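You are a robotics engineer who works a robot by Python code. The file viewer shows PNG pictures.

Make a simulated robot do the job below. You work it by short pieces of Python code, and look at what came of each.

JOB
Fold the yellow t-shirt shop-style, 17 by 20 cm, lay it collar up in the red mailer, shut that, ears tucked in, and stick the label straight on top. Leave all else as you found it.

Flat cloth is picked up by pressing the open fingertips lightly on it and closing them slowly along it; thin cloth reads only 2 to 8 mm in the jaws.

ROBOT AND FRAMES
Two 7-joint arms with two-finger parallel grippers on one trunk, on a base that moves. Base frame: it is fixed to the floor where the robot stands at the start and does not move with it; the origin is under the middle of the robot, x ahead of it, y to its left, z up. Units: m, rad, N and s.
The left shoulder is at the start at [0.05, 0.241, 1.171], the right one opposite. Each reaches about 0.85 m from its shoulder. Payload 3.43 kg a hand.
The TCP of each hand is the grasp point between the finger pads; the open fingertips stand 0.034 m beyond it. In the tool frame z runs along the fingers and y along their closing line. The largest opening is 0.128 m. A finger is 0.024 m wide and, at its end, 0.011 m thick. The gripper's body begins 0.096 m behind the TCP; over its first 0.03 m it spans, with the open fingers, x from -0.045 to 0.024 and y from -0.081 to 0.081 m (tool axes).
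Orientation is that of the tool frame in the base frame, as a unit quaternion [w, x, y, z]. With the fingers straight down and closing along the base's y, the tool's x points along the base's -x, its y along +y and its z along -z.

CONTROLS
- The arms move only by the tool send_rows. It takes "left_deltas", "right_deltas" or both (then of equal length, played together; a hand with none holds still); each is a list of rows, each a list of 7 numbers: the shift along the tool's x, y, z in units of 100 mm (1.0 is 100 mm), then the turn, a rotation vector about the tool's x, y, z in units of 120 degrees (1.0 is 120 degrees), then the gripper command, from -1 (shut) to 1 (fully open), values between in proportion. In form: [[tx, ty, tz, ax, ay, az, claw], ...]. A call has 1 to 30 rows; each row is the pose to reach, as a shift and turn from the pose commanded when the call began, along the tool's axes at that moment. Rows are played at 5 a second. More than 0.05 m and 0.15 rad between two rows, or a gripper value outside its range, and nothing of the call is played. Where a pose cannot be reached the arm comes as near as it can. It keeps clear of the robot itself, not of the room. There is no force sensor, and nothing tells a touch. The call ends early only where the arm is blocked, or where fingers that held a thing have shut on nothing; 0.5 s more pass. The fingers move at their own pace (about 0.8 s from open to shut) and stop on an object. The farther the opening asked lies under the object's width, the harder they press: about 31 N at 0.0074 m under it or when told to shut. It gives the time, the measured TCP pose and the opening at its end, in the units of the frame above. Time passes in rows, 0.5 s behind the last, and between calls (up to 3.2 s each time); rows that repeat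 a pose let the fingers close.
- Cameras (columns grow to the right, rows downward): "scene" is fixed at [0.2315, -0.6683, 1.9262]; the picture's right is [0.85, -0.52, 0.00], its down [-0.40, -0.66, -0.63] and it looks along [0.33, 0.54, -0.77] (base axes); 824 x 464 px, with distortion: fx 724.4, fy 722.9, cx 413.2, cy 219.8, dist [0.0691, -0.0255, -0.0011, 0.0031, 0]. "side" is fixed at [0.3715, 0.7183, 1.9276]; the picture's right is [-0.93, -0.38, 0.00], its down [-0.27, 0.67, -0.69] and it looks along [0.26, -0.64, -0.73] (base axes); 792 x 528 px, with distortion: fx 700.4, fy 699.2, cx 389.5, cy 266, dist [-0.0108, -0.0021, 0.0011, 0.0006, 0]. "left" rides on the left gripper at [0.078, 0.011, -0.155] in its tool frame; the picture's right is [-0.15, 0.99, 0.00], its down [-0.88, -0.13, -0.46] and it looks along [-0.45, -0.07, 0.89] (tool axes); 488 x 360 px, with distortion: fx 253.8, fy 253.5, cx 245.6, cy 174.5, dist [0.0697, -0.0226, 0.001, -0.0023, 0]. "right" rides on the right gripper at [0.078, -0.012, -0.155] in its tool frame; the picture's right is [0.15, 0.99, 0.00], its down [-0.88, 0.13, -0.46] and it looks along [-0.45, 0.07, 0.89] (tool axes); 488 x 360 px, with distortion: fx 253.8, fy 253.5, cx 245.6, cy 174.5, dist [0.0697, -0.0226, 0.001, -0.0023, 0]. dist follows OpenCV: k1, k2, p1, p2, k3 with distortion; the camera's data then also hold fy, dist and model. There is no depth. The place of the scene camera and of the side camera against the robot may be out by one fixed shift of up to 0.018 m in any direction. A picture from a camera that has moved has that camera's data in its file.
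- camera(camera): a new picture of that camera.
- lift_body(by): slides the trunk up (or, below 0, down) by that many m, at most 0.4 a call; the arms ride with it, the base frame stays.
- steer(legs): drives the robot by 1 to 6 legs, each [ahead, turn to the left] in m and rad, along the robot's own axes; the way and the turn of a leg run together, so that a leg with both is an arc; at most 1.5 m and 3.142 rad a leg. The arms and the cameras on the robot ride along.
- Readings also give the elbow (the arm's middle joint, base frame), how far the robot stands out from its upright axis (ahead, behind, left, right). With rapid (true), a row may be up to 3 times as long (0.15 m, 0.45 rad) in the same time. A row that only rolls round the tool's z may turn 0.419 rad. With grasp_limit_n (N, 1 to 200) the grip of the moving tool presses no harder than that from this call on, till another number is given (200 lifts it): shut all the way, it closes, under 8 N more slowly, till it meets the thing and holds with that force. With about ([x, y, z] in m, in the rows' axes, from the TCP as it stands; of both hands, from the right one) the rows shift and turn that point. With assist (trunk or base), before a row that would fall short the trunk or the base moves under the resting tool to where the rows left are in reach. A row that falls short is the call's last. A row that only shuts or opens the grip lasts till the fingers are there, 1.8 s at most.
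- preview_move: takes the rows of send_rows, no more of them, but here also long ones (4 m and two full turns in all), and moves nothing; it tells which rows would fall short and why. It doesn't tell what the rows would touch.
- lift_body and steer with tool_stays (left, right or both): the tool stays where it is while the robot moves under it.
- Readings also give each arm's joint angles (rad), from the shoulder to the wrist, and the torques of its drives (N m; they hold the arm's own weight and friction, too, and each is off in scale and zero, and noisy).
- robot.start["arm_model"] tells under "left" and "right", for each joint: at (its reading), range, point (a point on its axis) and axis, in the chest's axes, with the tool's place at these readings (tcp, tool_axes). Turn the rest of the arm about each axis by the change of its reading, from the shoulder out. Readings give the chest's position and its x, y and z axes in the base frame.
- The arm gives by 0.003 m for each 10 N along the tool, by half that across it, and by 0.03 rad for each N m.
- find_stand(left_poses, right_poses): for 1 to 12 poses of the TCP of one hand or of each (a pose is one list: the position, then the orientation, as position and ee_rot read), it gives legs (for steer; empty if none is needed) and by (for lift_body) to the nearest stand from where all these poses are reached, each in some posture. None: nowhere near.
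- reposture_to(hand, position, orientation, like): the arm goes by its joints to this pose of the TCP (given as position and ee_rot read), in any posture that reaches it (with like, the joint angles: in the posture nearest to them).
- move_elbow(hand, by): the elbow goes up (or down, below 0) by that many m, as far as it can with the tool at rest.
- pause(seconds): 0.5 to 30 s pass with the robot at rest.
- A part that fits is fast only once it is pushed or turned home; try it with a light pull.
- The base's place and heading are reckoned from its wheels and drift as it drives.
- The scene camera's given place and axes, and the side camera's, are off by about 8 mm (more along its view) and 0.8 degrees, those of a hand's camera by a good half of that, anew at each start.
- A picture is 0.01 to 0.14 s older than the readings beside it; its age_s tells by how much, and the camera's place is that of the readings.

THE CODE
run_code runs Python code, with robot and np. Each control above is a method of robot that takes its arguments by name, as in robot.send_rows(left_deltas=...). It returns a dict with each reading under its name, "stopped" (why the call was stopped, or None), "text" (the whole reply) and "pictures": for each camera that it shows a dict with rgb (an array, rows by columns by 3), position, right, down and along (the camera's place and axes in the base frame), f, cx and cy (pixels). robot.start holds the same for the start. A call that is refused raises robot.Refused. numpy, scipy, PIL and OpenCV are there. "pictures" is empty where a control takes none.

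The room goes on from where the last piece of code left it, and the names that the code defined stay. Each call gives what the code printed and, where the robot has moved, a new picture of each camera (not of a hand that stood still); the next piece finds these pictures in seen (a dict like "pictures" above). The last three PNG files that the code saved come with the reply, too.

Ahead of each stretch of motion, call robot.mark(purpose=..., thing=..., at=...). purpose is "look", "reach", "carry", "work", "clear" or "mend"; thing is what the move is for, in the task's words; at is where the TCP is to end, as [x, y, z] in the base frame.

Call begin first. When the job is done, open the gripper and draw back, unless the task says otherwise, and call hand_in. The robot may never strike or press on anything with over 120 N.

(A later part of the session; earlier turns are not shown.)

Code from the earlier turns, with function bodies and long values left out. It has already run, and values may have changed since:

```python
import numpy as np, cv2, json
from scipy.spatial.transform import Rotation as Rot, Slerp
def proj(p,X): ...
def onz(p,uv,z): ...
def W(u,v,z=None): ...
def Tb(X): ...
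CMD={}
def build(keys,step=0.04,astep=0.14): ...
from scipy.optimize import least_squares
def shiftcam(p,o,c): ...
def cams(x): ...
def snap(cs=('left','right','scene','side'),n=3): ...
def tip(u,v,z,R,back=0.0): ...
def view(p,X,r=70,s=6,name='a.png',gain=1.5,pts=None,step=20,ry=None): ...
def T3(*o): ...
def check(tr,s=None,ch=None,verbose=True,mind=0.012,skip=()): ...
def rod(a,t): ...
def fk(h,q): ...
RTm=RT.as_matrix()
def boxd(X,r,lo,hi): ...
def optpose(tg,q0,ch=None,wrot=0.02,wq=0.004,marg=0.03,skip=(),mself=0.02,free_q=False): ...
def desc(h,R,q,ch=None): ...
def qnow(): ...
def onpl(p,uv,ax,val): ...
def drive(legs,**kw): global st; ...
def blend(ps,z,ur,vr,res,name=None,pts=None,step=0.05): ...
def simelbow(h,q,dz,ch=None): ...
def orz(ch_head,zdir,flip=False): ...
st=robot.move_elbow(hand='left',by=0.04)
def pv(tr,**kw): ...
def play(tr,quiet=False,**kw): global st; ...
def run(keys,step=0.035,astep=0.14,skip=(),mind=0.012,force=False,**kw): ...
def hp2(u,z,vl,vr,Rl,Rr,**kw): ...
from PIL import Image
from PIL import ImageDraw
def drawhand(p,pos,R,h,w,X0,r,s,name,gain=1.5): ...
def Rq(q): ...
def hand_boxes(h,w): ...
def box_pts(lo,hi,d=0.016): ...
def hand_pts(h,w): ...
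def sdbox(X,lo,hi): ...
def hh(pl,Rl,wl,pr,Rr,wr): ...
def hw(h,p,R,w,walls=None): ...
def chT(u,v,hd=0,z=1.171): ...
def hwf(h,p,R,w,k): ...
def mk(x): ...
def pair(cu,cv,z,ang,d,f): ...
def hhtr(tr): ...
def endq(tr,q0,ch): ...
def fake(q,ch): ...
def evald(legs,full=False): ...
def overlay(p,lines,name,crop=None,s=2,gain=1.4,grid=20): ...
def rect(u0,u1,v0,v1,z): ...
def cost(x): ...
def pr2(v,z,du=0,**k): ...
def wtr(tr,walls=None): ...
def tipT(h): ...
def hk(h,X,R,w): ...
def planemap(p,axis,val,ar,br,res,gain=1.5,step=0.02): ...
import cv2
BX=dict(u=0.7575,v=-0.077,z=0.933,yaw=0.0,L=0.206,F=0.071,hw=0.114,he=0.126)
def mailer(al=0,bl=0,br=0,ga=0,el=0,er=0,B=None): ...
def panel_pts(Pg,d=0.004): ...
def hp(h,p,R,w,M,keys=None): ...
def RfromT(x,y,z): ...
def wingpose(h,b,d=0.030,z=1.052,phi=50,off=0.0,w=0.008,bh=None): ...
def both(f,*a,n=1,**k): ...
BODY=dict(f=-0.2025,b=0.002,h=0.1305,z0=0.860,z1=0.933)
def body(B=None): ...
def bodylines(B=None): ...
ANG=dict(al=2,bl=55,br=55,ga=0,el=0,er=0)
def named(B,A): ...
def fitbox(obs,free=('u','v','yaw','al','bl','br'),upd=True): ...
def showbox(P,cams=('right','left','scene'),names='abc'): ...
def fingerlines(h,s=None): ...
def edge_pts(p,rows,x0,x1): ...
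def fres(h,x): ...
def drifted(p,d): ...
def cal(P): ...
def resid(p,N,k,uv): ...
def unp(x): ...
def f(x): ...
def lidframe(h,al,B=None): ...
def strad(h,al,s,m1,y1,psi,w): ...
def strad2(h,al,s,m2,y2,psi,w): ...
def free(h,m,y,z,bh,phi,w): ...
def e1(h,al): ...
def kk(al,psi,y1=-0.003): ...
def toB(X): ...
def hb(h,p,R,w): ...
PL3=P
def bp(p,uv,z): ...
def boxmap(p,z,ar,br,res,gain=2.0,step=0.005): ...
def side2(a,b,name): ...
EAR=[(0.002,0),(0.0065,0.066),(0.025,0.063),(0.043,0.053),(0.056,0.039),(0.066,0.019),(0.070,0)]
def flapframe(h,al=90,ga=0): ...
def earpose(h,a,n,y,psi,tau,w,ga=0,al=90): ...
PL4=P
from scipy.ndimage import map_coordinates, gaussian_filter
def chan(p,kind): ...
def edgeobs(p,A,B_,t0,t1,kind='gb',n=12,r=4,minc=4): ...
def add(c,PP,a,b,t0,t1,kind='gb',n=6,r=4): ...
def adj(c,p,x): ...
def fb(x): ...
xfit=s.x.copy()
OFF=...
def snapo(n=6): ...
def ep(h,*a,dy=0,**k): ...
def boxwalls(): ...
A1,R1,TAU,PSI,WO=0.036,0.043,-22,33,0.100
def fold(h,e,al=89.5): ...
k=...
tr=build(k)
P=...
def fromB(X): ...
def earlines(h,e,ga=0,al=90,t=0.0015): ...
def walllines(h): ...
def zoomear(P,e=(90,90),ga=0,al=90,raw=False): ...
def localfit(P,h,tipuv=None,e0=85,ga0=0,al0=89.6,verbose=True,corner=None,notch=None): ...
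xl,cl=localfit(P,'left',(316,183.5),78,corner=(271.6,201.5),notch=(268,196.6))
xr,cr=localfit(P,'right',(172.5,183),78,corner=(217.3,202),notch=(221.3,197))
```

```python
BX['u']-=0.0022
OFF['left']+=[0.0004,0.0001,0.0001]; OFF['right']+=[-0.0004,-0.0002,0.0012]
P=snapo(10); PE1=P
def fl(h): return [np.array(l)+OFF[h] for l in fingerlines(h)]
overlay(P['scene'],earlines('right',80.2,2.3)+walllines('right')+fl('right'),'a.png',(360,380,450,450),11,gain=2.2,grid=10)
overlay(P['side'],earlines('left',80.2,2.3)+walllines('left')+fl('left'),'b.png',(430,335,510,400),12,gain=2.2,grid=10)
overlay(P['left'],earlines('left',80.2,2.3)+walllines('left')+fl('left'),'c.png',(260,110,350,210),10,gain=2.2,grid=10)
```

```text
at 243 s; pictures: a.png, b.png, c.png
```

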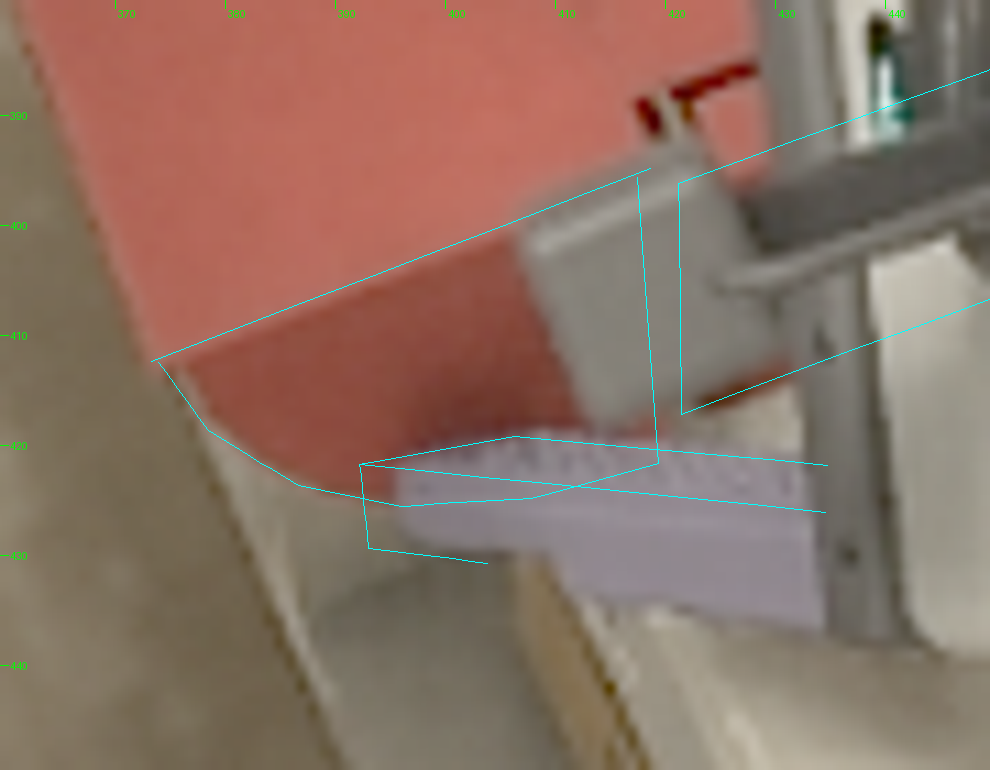

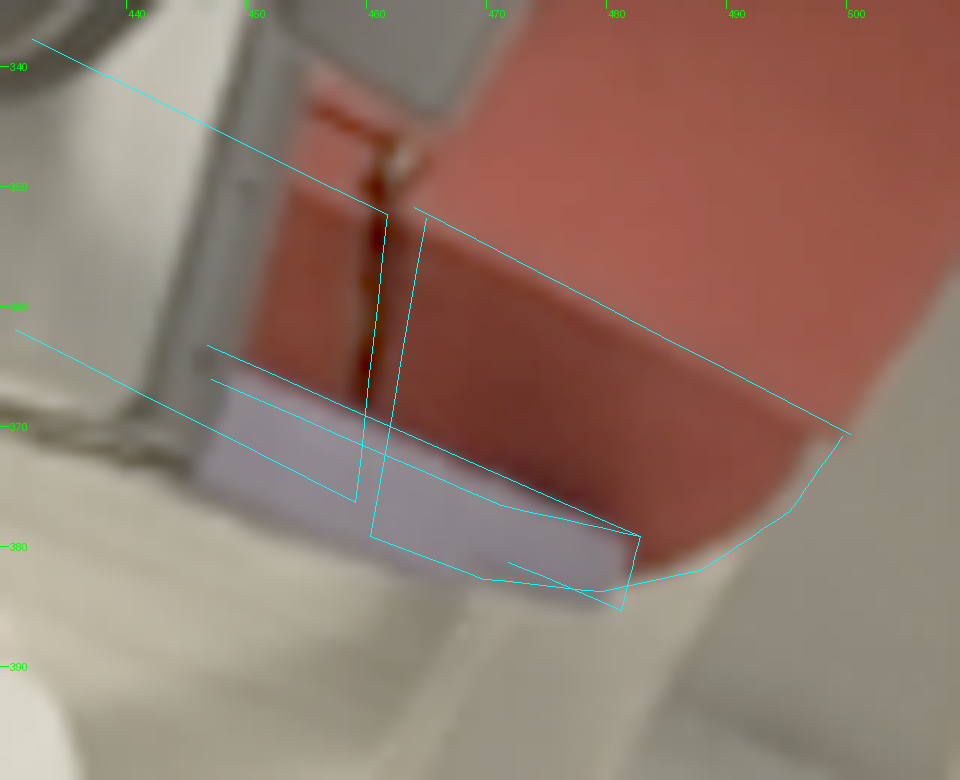

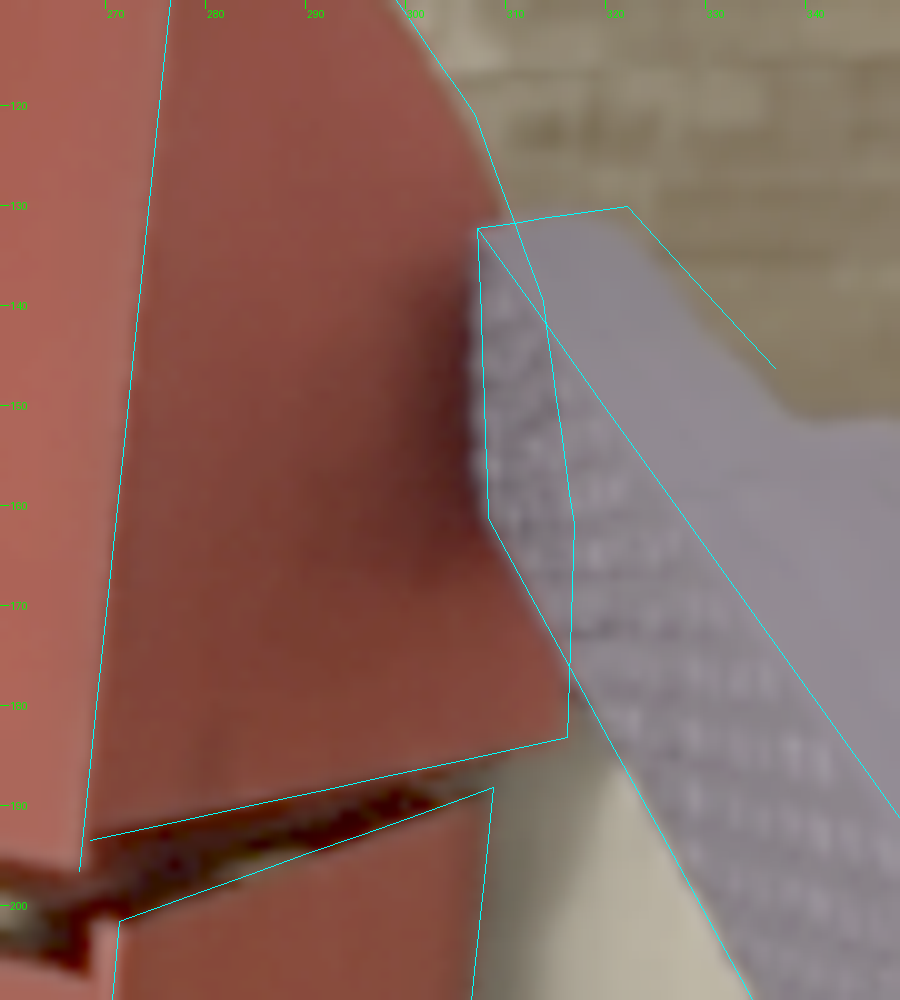

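```python
def flapmap(p,h,al,ga,res=0.0001):
    H,A,N,Y=flapframe(h,al,ga); ys=np.arange(0.115,0.2,res); As=np.arange(0.08,-0.01,-res); YY,AA=np.meshgrid(ys,As)
    X=H+AA[...,None]*A+YY[...,None]*Y-0.0015*N; U=proj(p,X.reshape(-1,3)@RTm.T).reshape(*AA.shape,2).astype(np.float32)
    a=cv2.remap(np.clip(p['rgb'],0,255).astype(np.uint8),U[...,0],U[...,1],cv2.INTER_CUBIC); im=Image.fromarray((255*(a/255.)**(1/1.8)).astype(np.uint8)); d=ImageDraw.Draw(im)
    for n in np.arange(0,0.075,0.01):
        i=(BX['he']+n-ys[0])/res; d.text((i-10,2),'%.2f'%n,fill=(0,255,255))
        for a_ in np.arange(0,0.08,0.01): j=(As[0]-a_)/res; d.line([i-3,j,i+3,j],fill=(0,255,255)); d.line([i,j-3,i,j+3],fill=(0,255,255)); d.text((2,j-5),'%.2f'%a_,fill=(0,255,255))
    d.line([((BX['he']+n-ys[0])/res,(As[0]-a_)/res) for a_,n in EAR],fill=(0,255,0))
    return im
u_now=BX['u']; BX['u']=xfit[0]
o={'left':xfit[8:11],'right':xfit[11:14]}
for h,nm in (('left','a'),('right','b')):
    side2(*[flapmap(dict(PP[h],position=PP[h]['position']+W(*o[h])),h,88,0,0.00012) for PP in (PL3,PL4)],nm+'.png')
BX['u']=u_now
```

```text
at 243 s; pictures: a.png, b.png
```

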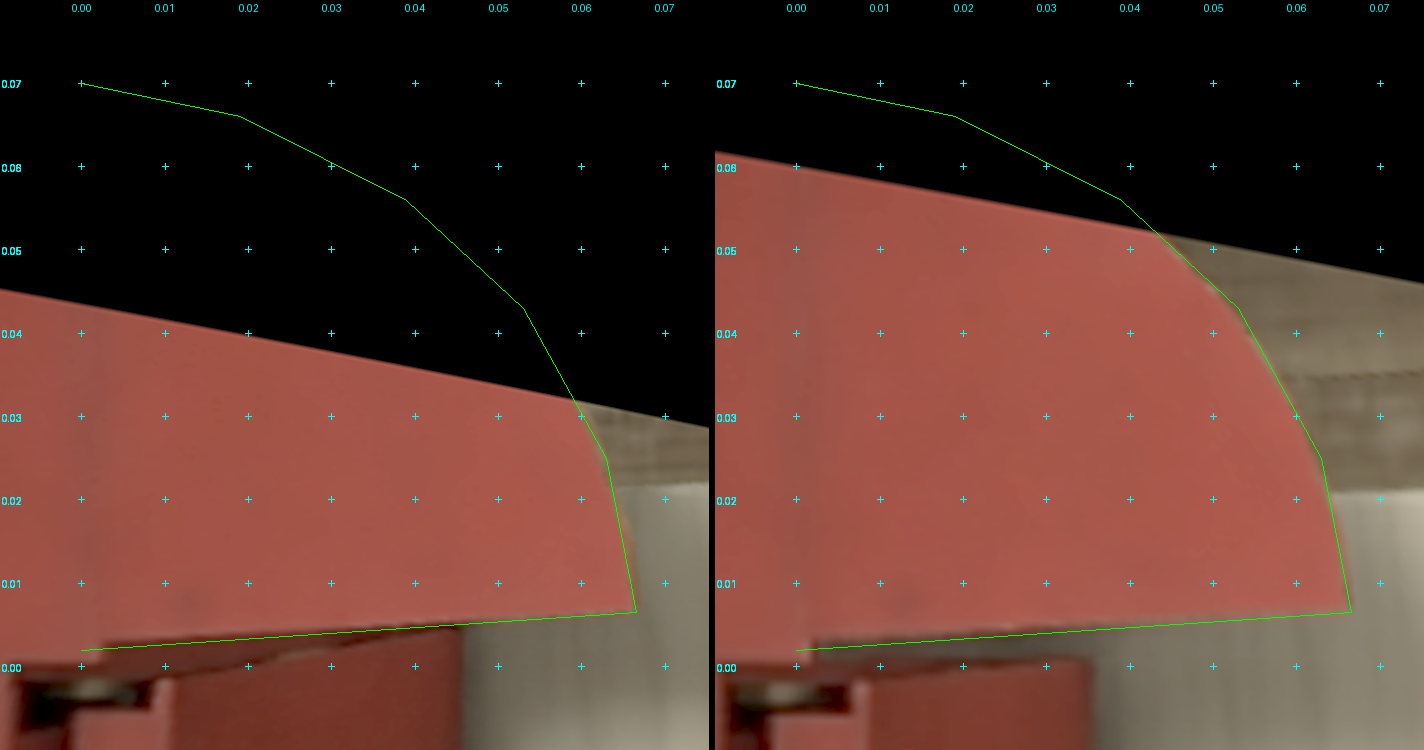

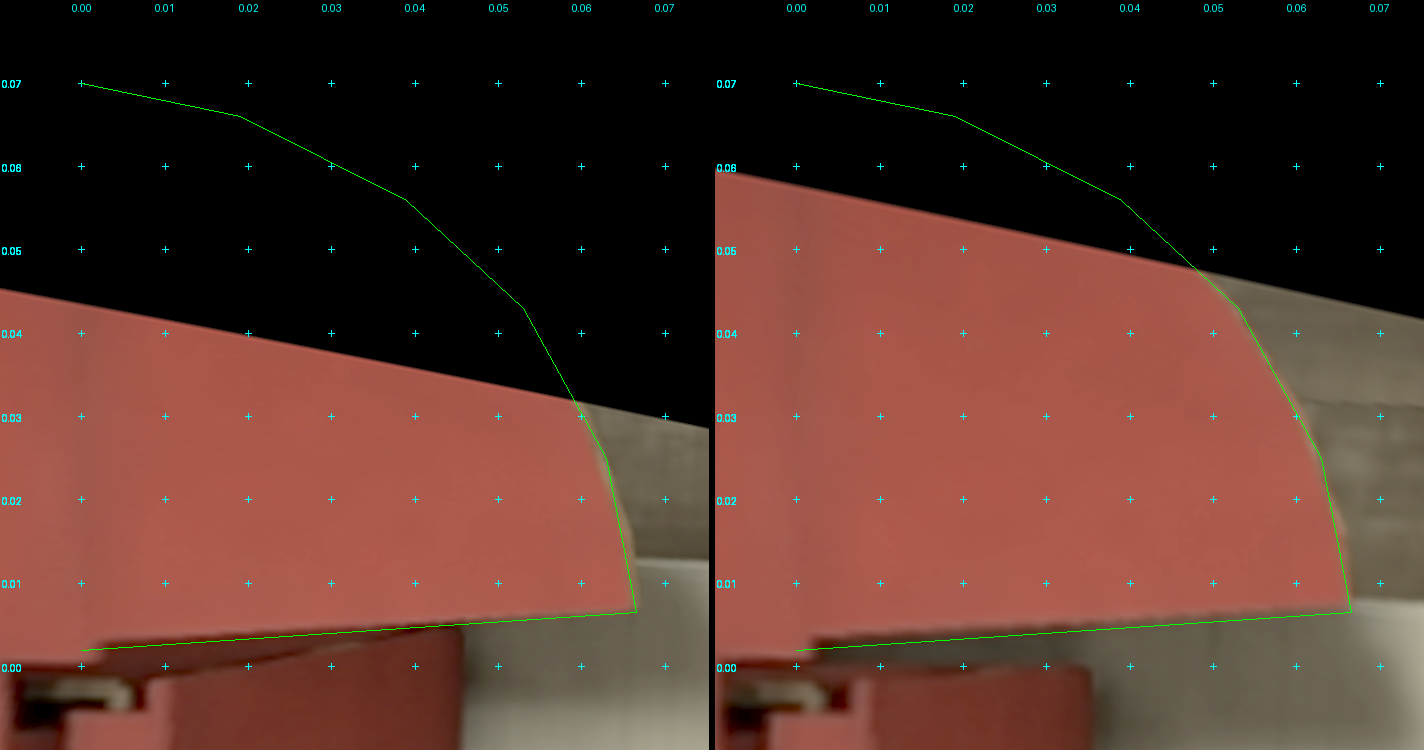

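```python
EAR=[(0.003,0),(0.0068,0.066),(0.016,0.0655),(0.025,0.0625),(0.043,0.052),(0.056,0.038),(0.064,0.019),(0.067,0)]
def shiftB(h,du=0,dy=0,dz=0,cur=None):
    p,R,w=cur or CMD[h]; sg=1 if h=='left' else -1; d=fromB([du,sg*dy,dz])-fromB([0,0,0]); return (p+W(*d),R,w)
tr=build([{'left':shiftB('left',0,-0.0062,-0.0007),'right':shiftB('right',0,-0.0062,-0.0007),'n':2}])
play(tr)
P=snapo(10); zoomear(P,raw=True)
```

```text
left T [0.5163 0.0349 0.9427] err [-0.0007  0.0001  0.    ] rot 0.005 w 0.1 elbowT [0.428 0.396 1.199] q [ 1.76  0.94 -1.94  1.98 -0.86  1.11 -2.31]
right T [ 0.5108 -0.175   0.9438] err [-0.0008 -0.0011  0.0002] rot 0.006 w 0.0998 elbowT [ 0.434 -0.564  1.178] q [ 1.64  0.94 -1.79  2.06 -1.    1.05 -2.07]
t 243.9 chestT [ 0.183 -0.085  1.17 ] stopped None
at 244 s; pictures: scene, right, left, side, a.png, b.png
```

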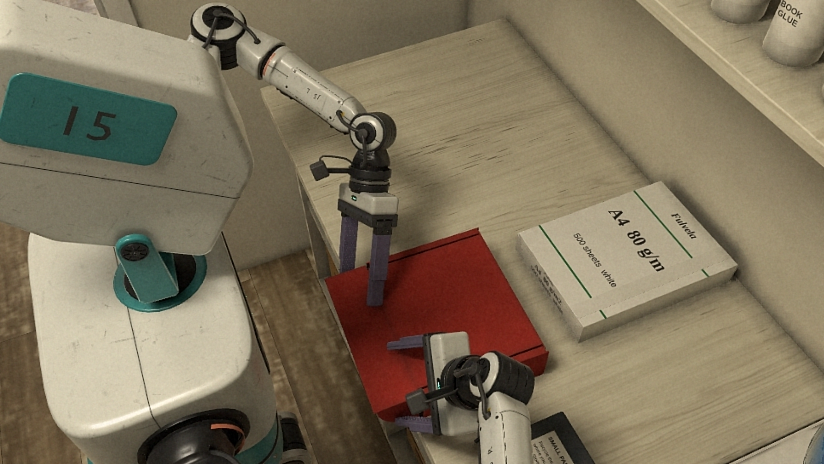

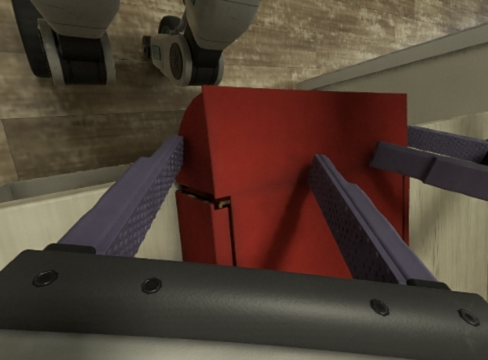

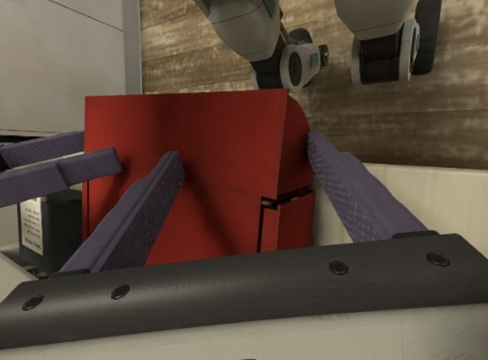

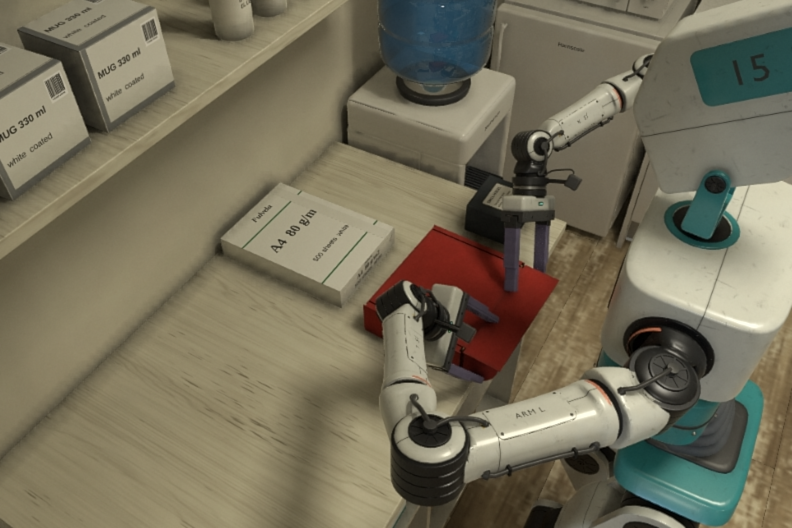

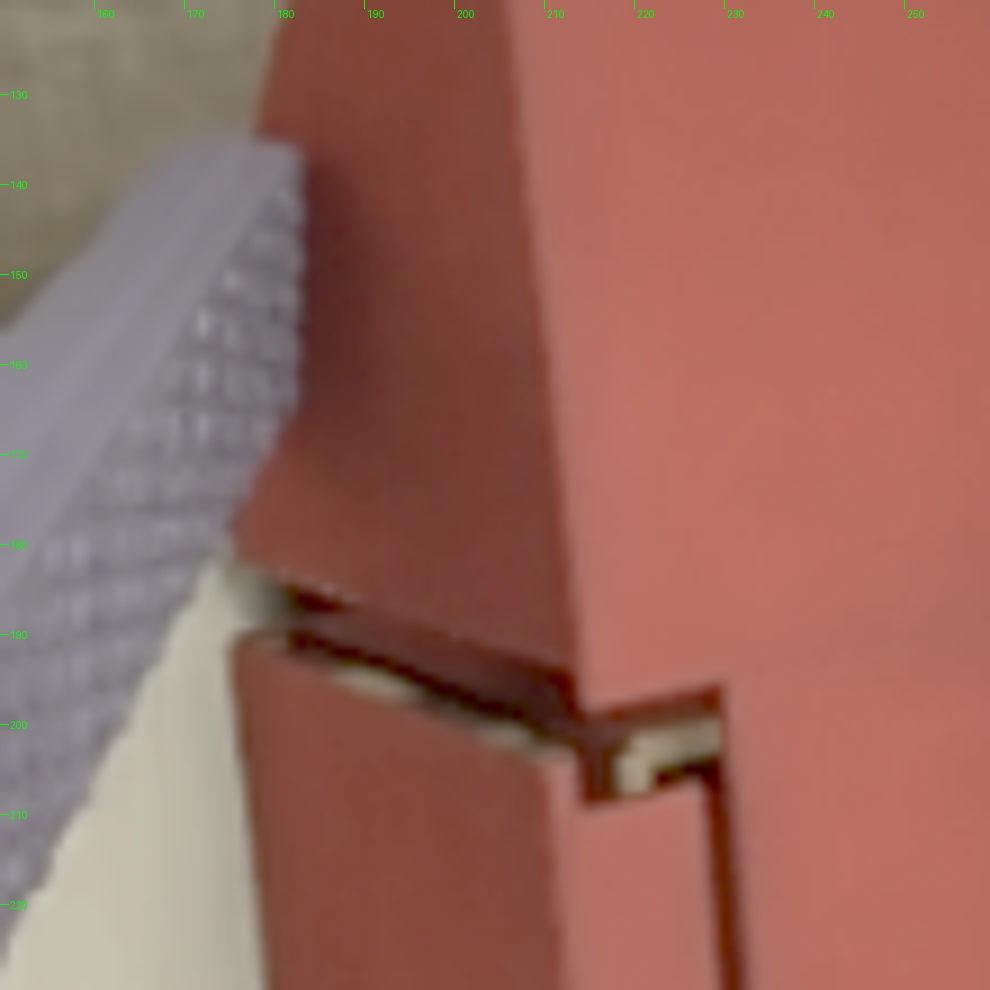

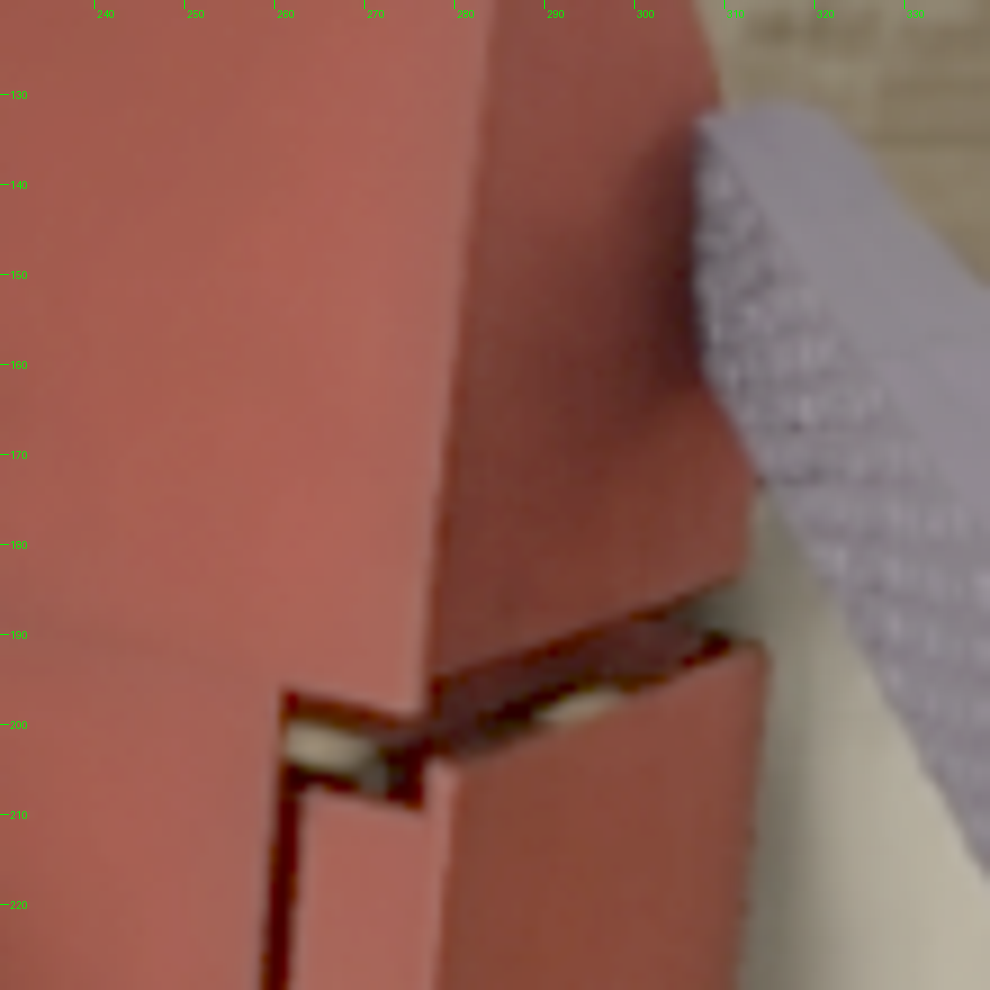

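```python
PE2=P
xl,cl=localfit(P,'left',(312.3,183),88,corner=(279.8,203.8),notch=(276.3,199))
xr,cr=localfit(P,'right',(175,182),87,corner=(210,203.7),notch=(214.3,199))
overlay(cr,earlines('right',xr[6],xr[5],xr[4])+walllines('right'),'a.png',(150,80,240,230),7,gain=2.2,grid=10); overlay(cl,earlines('left',xl[6],xl[5],xl[4])+walllines('left'),'b.png',(250,80,340,230),7,gain=2.2,grid=10)
for h,rows,(a,b) in (('left',(177,179,181),(305,322)),('right',(179,180,181),(168,184))):
    for r in rows: print(h,r,(P[h]['rgb'][r,a:b,0].astype(float)-P[h]['rgb'][r,a:b,1]).round().astype(int),a)
for h,rows,(a,b) in (('left',(195,200),(306,323)),('right',(195,200),(168,184))):
    for r in rows: print(h,r,(P[h]['rgb'][r,a:b,0].astype(float)-P[h]['rgb'][r,a:b,1]).round().astype(int),P[h]['rgb'][r,a:b,1].round().astype(int),a)
```

```text
left shift mm [-0.2  0.2  0.2] dyaw -0.0080 al 90.11 ga 2.7 e 89.0 | tip inside wall face 2.16 mm, before wall 6.3 mm, z 0.8647 | E1 inside -0.41 z 0.8915 rms 1.75 36
right shift mm [-0.2 -0.5  0.5] dyaw -0.0027 al 89.80 ga 1.9 e 86.9 | tip inside wall face -0.32 mm, before wall 7.5 mm, z 0.8661 | E1 inside -1.18 z 0.8930 rms 0.56 41
left 177 [36 37 37 37 38 38 37 31 22 12  6  6  6  6  6  7  7] 305
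left 179 [37 37 38 38 38 38 36 30 19 11  6  5  6  6  7  7  8] 305
left 181 [37 37 38 37 38 38 35 29 19 11  5  5  5  5  6  6  8] 305
right 179 [ 6  6  6  6  6  6  8 16 27 36 40 40 40 40 39 40] 168
right 180 [ 6  6  6  6  6  5  7 14 25 35 39 40 40 41 41 40] 168
right 181 [ 5  6  6  6  5  5  6 12 23 32 37 38 40 41 41 41] 168
left 195 [34 38 40 41 41 40 38 35 28 19 11  7  6  7  6  7  7] [21 22 22 22 21 20 18 16 18 32 51 58 59 61 70 75 78] 306
left 200 [44 45 45 45 43 41 37 32 23 14  8  5  6  6  7  8  8] [18 18 19 19 19 18 18 16 20 40 48 54 57 62 70 76 80] 306
right 195 [ 6  6  6  5  6  6 10 17 28 34 37 38 39 41 41 42] [125 125 120 116 112 112 107  55  18  16  16  16  18  19  20  20] 168
right 200 [ 6  7  6  5  5  4  6 11 20 29 35 37 39 41 43 43] [126 124 121 117 113 110 106  88  34  14  16  16  17  17  18  18] 168
at 244 s; pictures: a.png, b.png
```

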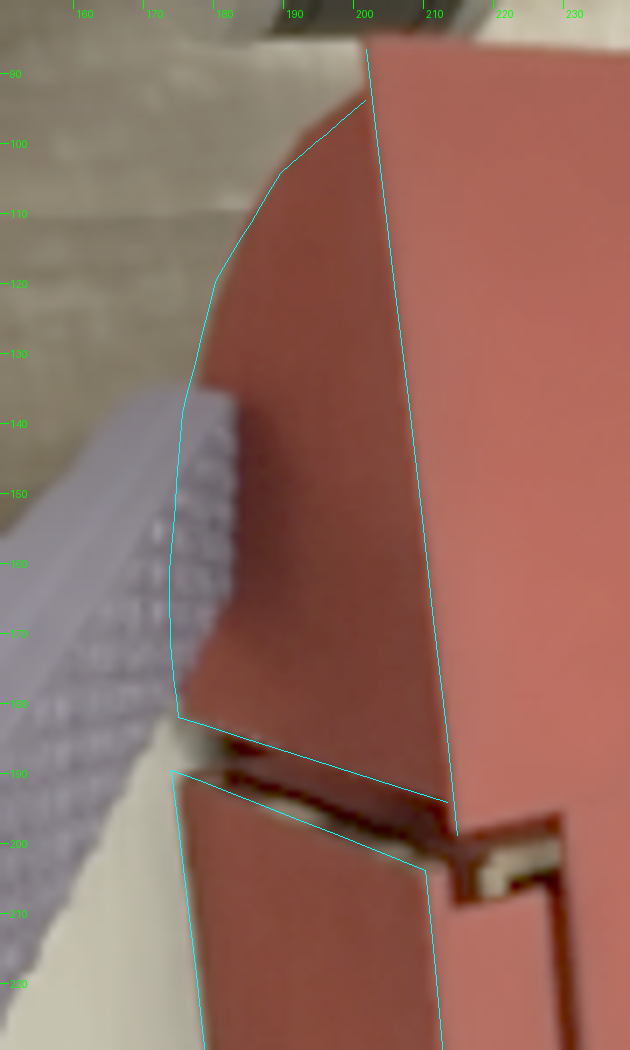

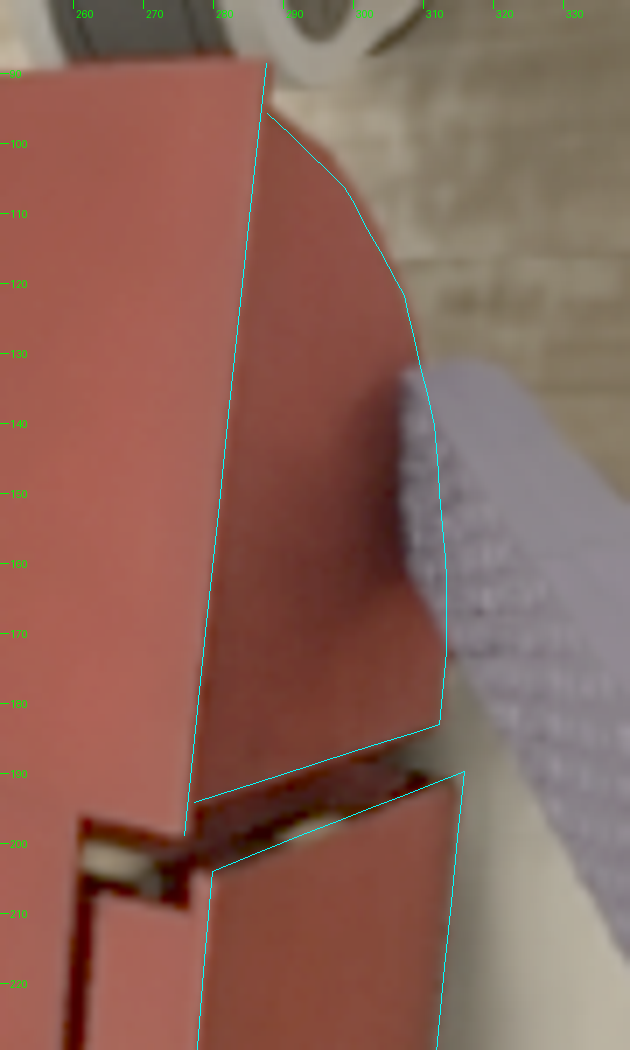

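```python
def rotB(h,dg,cur=None):
    p,R,w=cur or CMD[h]; H,A,N,Y=flapframe('left',90,0); Q=Rot.from_rotvec(-np.radians(dg)*W(*Y)); c=W(*(H-OFF[h])); return (c+Q.apply(p-c),Q*R,w)
def tipgap(P,h,e,ga,al=90,verbose=True):
    """lateral place of the ear's lower edge against the wall's foot, from colour edges"""
    p=P[h]; sg=1 if h=='left' else -1; g=p['rgb'][...,0].astype(float)-p['rgb'][...,1]; L=earlines(h,e,ga,al)[0]; Wl=walllines(h)[0]
    def cross(X):
        u=proj(p,W(*X)); S=np.arange(-5,5.01,.1); pr=map_coordinates(g,[np.full_like(S,u[1]),u[0]+sg*S],order=1); hi,lo=pr[:15].mean(),pr[-15:].mean()
        i=np.where(pr>(hi+lo)/2)[0]; return (np.array([u[0]+sg*S[i.max()],u[1]]),hi,lo) if len(i) else (u,hi,lo)
    ys=[];yw=[]
    for t in (0.2,0.4,0.6):
        X=L[1]+(L[2]-L[1])*t; uv,hi,lo=cross(X); ys.append(sg*toB(Tb(onz(p,uv,X[2])))[1])
    for t in (0.08,0.12,0.16,0.2,0.3,0.4):
        X=Wl[1]+(Wl[0]-Wl[1])*t; uv,hi,lo=cross(X); yw.append(sg*toB(Tb(onz(p,uv,X[2])))[1])
    if verbose: print(h,'ear',((BODY['h']-np.array(ys))*1000).round(2),'wall',((BODY['h']-np.array(yw))*1000).round(2),'=> inside %.2f mm'%((np.median(yw[:4])-np.median(ys))*1000))
tipgap(P,'left',89,2.3); tipgap(P,'right',87.5,2.3)
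tr=build([{'left':rotB('left',4.2,shiftB('left',0,-0.00105)),'right':rotB('right',4.2,shiftB('right',0,-0.0018)),'n':2}])
play(tr)
P=snapo(10); zoomear(P,raw=True); tipgap(P,'left',90,6.5); tipgap(P,'right',90,6.5)
```

```text
left ear [2.15 2.15 2.24] wall [0.8  0.8  0.89 0.89 0.72 0.72] => inside 1.31 mm
right ear [1.2 1.2 1.8] wall [1.05 1.14 1.14 1.14 1.32 1.24] => inside 0.06 mm
left T [0.5152 0.0345 0.9417] err [-0.0009  0.0008 -0.    ] rot 0.005 w 0.1 elbowT [0.419 0.402 1.2  ] q [ 1.77  0.97 -1.95  2.04 -0.93  1.05 -2.3 ]
right T [ 0.5097 -0.1726  0.9425] err [-0.0011 -0.0005 -0.0001] rot 0.001 w 0.0998 elbowT [ 0.431 -0.567  1.18 ] q [ 1.65  0.96 -1.8   2.11 -1.07  1.   -2.04]
t 244.7 chestT [ 0.183 -0.085  1.17 ] stopped None
left ear [4.01 3.3  3.39] wall [0.   0.44 0.53 0.36 0.27 0.36] => inside 2.99 mm
right ear [6.24 5.28 4.85] wall [1.04 1.12 1.21 1.22 1.31 1.05] => inside 4.11 mm
at 245 s; pictures: scene, right, left, side, a.png, b.png
```

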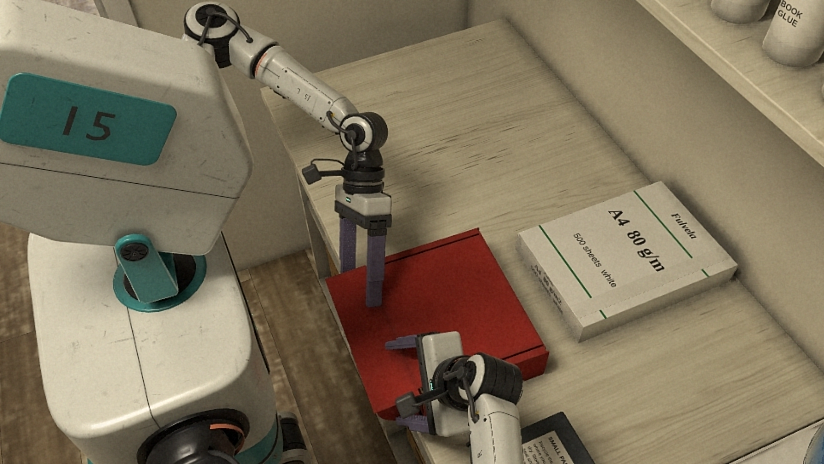

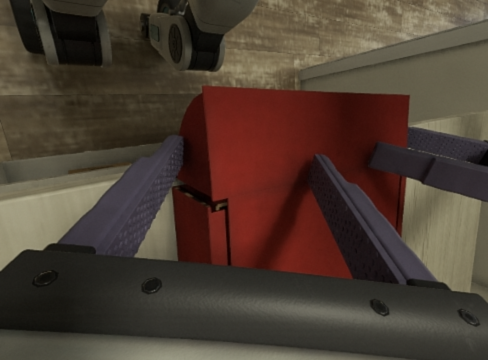

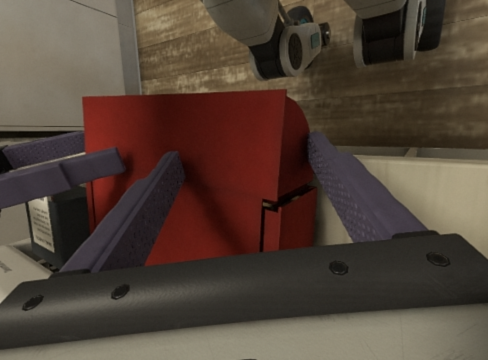

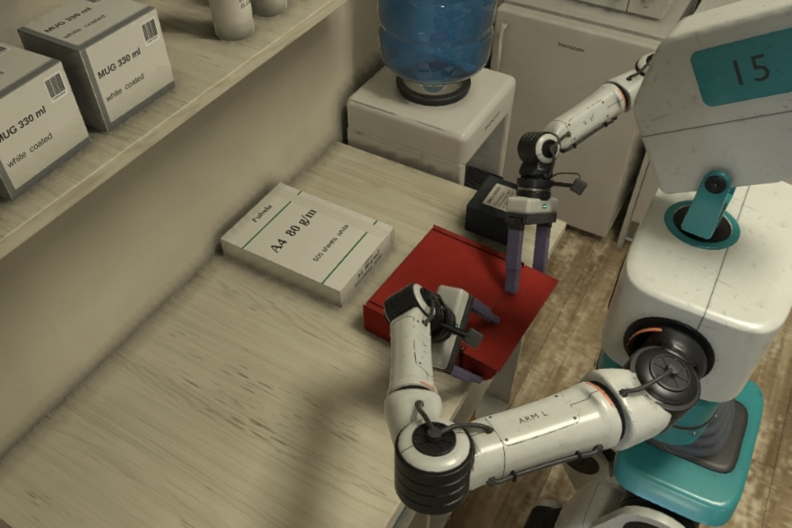

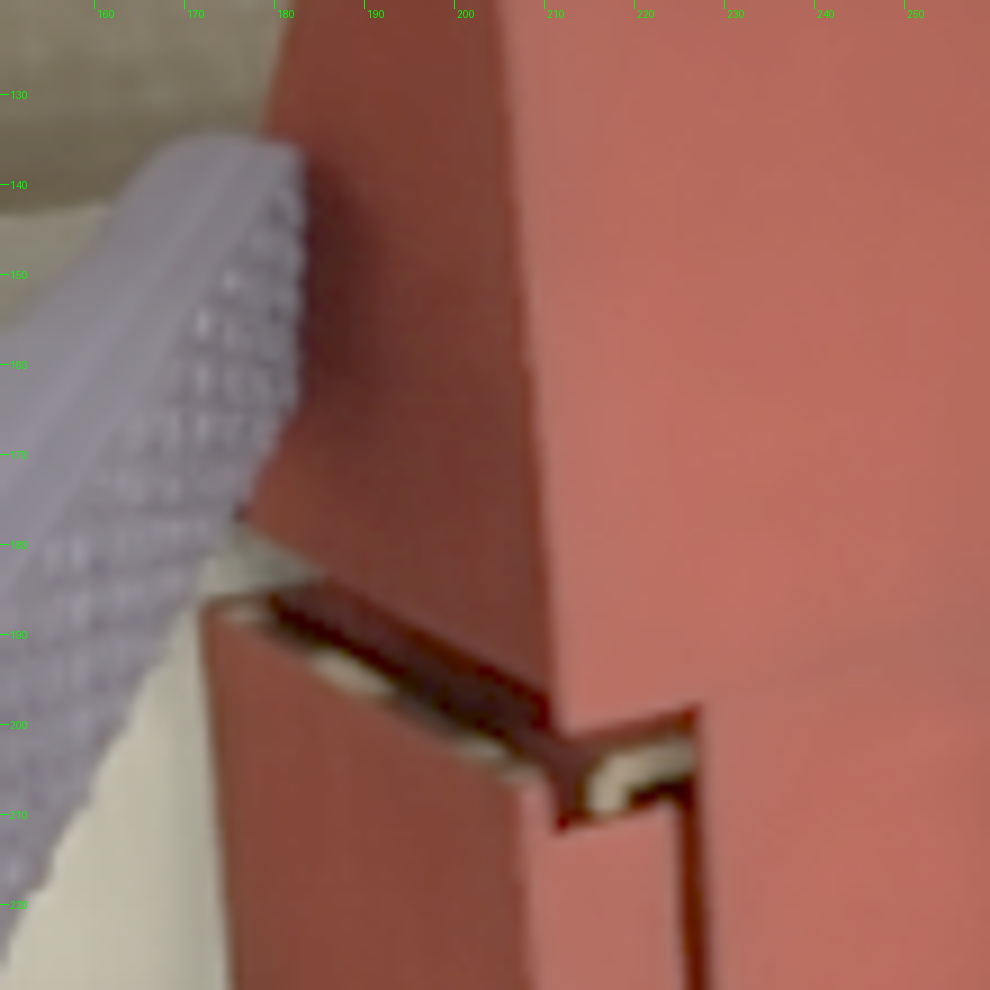

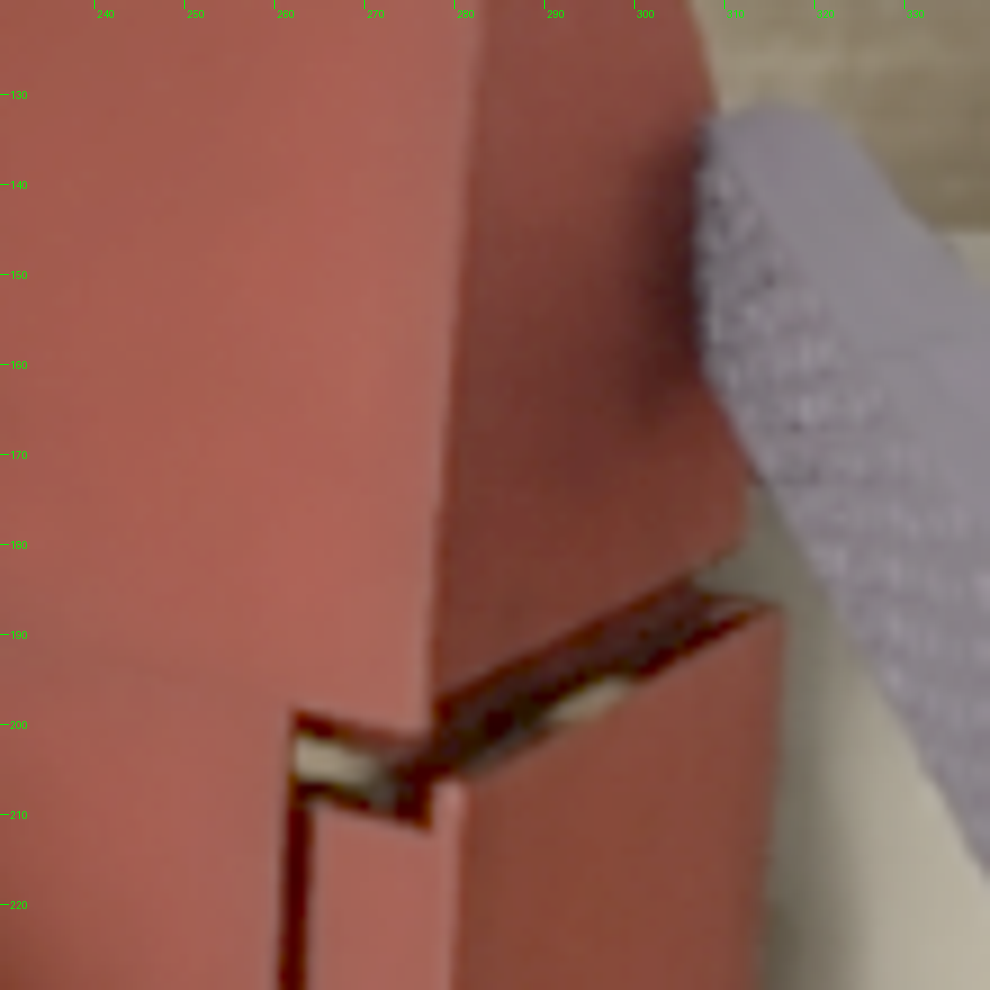

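```python
PE3=P
xl,cl=localfit(P,'left',(311.8,180),90,ga0=3,corner=(281.3,206.3),notch=(277,201.5))
xr,cr=localfit(P,'right',(176.5,177.3),90,ga0=3,corner=(207,206.5),notch=(212,201.5))
tipgap(P,'left',90,xl[5]); tipgap(P,'right',90,xr[5])
overlay(cr,earlines('right',xr[6],xr[5],xr[4])+walllines('right'),'a.png',(150,80,240,230),7,gain=2.2,grid=10); overlay(cl,earlines('left',xl[6],xl[5],xl[4])+walllines('left'),'b.png',(250,80,340,230),7,gain=2.2,grid=10)
for h in ('left','right'):
    sg=1 if h=='left' else -1; pos=np.array(st[h+'_position'])+W(*OFF[h]);R=Rq(st[h+'_ee_rot']); w=st[h+'_grip_width']
    print(h,[toB(Tb(pos+R.apply([x,y*sg*w/2,.034]))).round(4) for y in (1,-1) for x in (.012,-.012)])
```

```text
left shift mm [-1.5 -0.1  0.1] dyaw -0.0010 al 89.89 ga 3.6 e 90.4 | tip inside wall face 3.74 mm, before wall 5.4 mm, z 0.8654 | E1 inside 0.93 z 0.8887 rms 1.11 34
right shift mm [-0.9 -0.4  0.1] dyaw -0.0025 al 89.88 ga 1.6 e 90.5 | tip inside wall face 3.83 mm, before wall 7.8 mm, z 0.8656 | E1 inside 1.35 z 0.8899 rms 0.48 43
left ear [3.3  3.39 3.48] wall [0.   0.44 0.53 0.36 0.27 0.36] => inside 2.99 mm
right ear [5.1  5.53 6.21] wall [1.04 1.12 1.21 1.22 1.31 1.05] => inside 4.36 mm
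left [array([-0.2482,  0.1289,  0.8924]), array([-0.2254,  0.1288,  0.8849]), array([-0.2314,  0.0451,  0.9444]), array([-0.2086,  0.045 ,  0.9368])]
right [array([-0.2492, -0.1279,  0.8936]), array([-0.2264, -0.1279,  0.886 ]), array([-0.2322, -0.0442,  0.9451]), array([-0.2094, -0.0442,  0.9375])]
at 245 s; pictures: a.png, b.png
```

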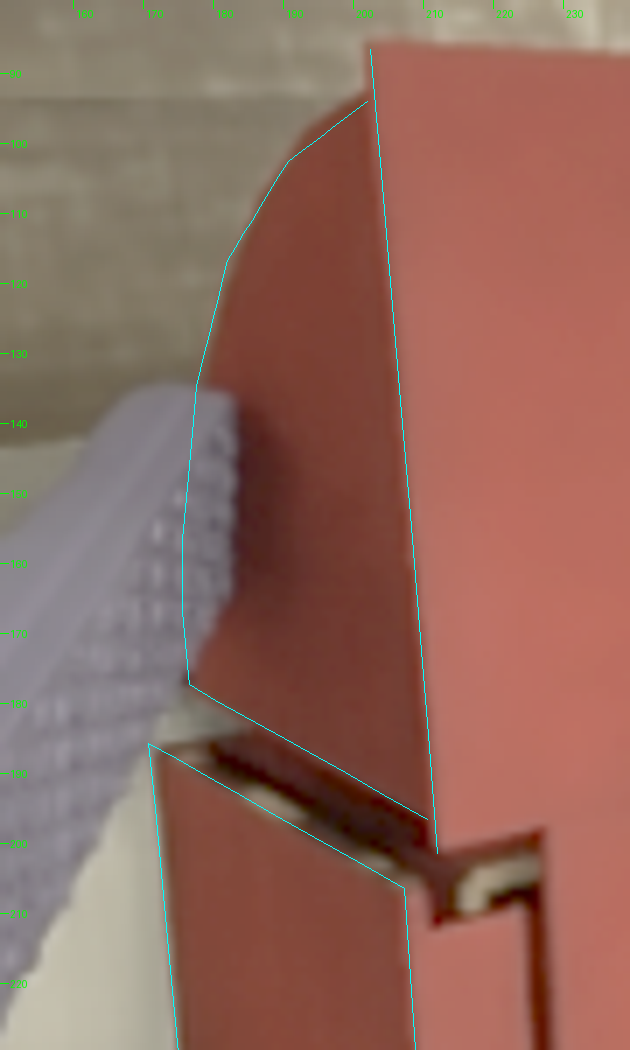

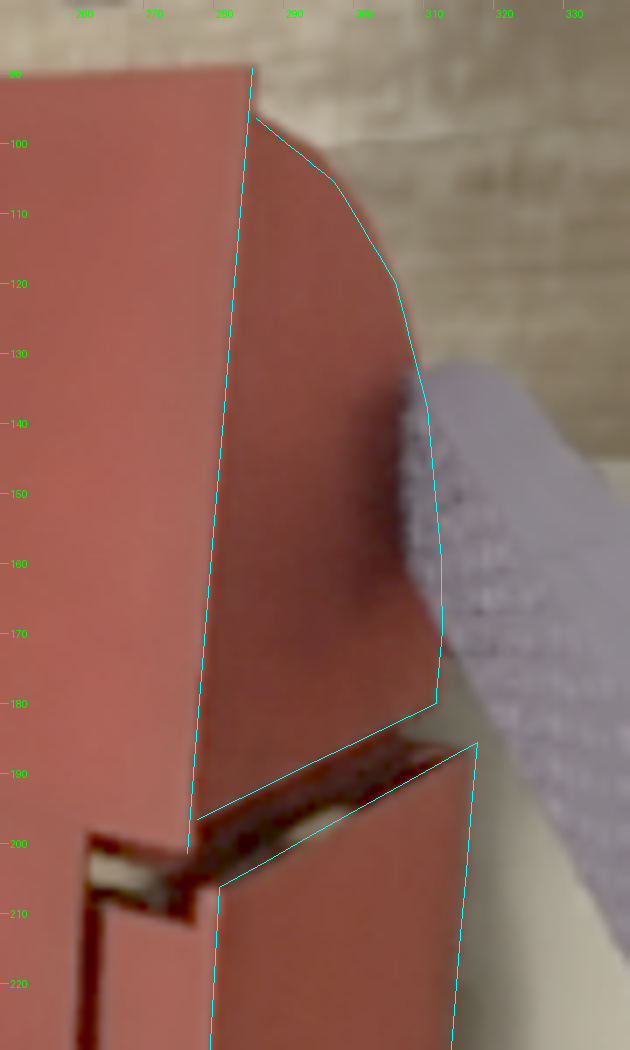

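```python
def e1read(h):
    sg=1 if h=='left' else -1; pos=np.array(st[h+'_position'])+W(*OFF[h]);R=Rq(st[h+'_ee_rot']); w=st[h+'_grip_width']
    return np.array([toB(Tb(pos+R.apply([x,y*sg*w/2,.034]))) for y in (1,-1) for x in (.012,-.012)])
def e1cmd(h):
    sg=1 if h=='left' else -1; p,R,w=CMD[h]; return toB(Tb(p+W(*OFF[h])+R.apply([0,sg*w/2,.034])))
for h in ('left','right'): print(h,e1cmd(h).round(4),e1read(h)[:2].mean(0).round(4))
YT={'left':0.1287,'right':0.12815}; YC={'left':0.1287-0.0005,'right':0.12815-0.0005}
def kE(n,tau,w,ga=0,a=0.035,**k): return dict({h:ep(h,a,n,YC[h],33,tau,w,ga=ga) for h in ('left','right')},**k)
k=[kE(0.042,-12,0.094,a=0.033),kE(0.042,-6,0.087,a=0.034),kE(0.042,0,0.080),kE(0.0425,4,0.080)]
tr=build(k); check(tr,skip=('lid','box','table')); print(hhtr(tr))
for h in tr: print(h,[hp(h,x[0]+W(*OFF[h]),x[1],x[2],mailer(90,90,90,2.6,90,90),['flap'])['flap'][0] for x in tr[h]])
if pv(tr):
    play(tr); P=snapo(10)
    for h in ('left','right'): print(h,e1read(h).round(4).tolist())
    for h,n,cr in (('right','a',(150,80,280,240)),('left','b',(210,80,340,240))): overlay(P[h],[],n+'.png',cr,7,gain=2.2,grid=10)
```

```text
left [-0.2359  0.1282  0.8887] [-0.2368  0.1288  0.8886]
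right [-0.2368 -0.1274  0.8898] [-0.2378 -0.1279  0.8898]
left n 4 ikerr 0.0000 {} q [ 1.86  1.2  -2.03  2.42 -1.41  0.82 -2.12] elbowT [0.358 0.439 1.199]
right n 4 ikerr 0.0000 {'disp': (0.033, 0)} q [ 1.72  1.1  -1.89  2.48 -1.64  0.83 -1.75] elbowT [ 0.391 -0.594  1.188]
arm-arm (0.184, 0) OK
(np.float64(0.077), 0)
left [0.0049, 0.0036, 0.0034, 0.0032]
right [0.0049, 0.0035, 0.0031, 0.0029]
left T [0.4907 0.0434 0.939 ] err [-0.0005  0.0001 -0.0001] rot 0.004 w 0.08 elbowT [0.357 0.439 1.197] q [ 1.87  1.2  -2.03  2.42 -1.41  0.82 -2.12]
right T [ 0.4858 -0.1812  0.9401] err [-0.0002 -0.0016  0.0012] rot 0.007 w 0.08 elbowT [ 0.388 -0.595  1.189] q [ 1.75  1.11 -1.91  2.49 -1.63  0.82 -1.75]
t 246.0 chestT [ 0.183 -0.085  1.168] stopped None
left [[-0.2526, 0.1281, 0.8879], [-0.2287, 0.1282, 0.8896], [-0.2556, 0.0612, 0.9315], [-0.2316, 0.0612, 0.9332]]
right [[-0.2523, -0.1291, 0.8892], [-0.2284, -0.1293, 0.8909], [-0.255, -0.062, 0.9327], [-0.2311, -0.0622, 0.9344]]
at 246 s; pictures: scene, right, left, side, a.png, b.png
```

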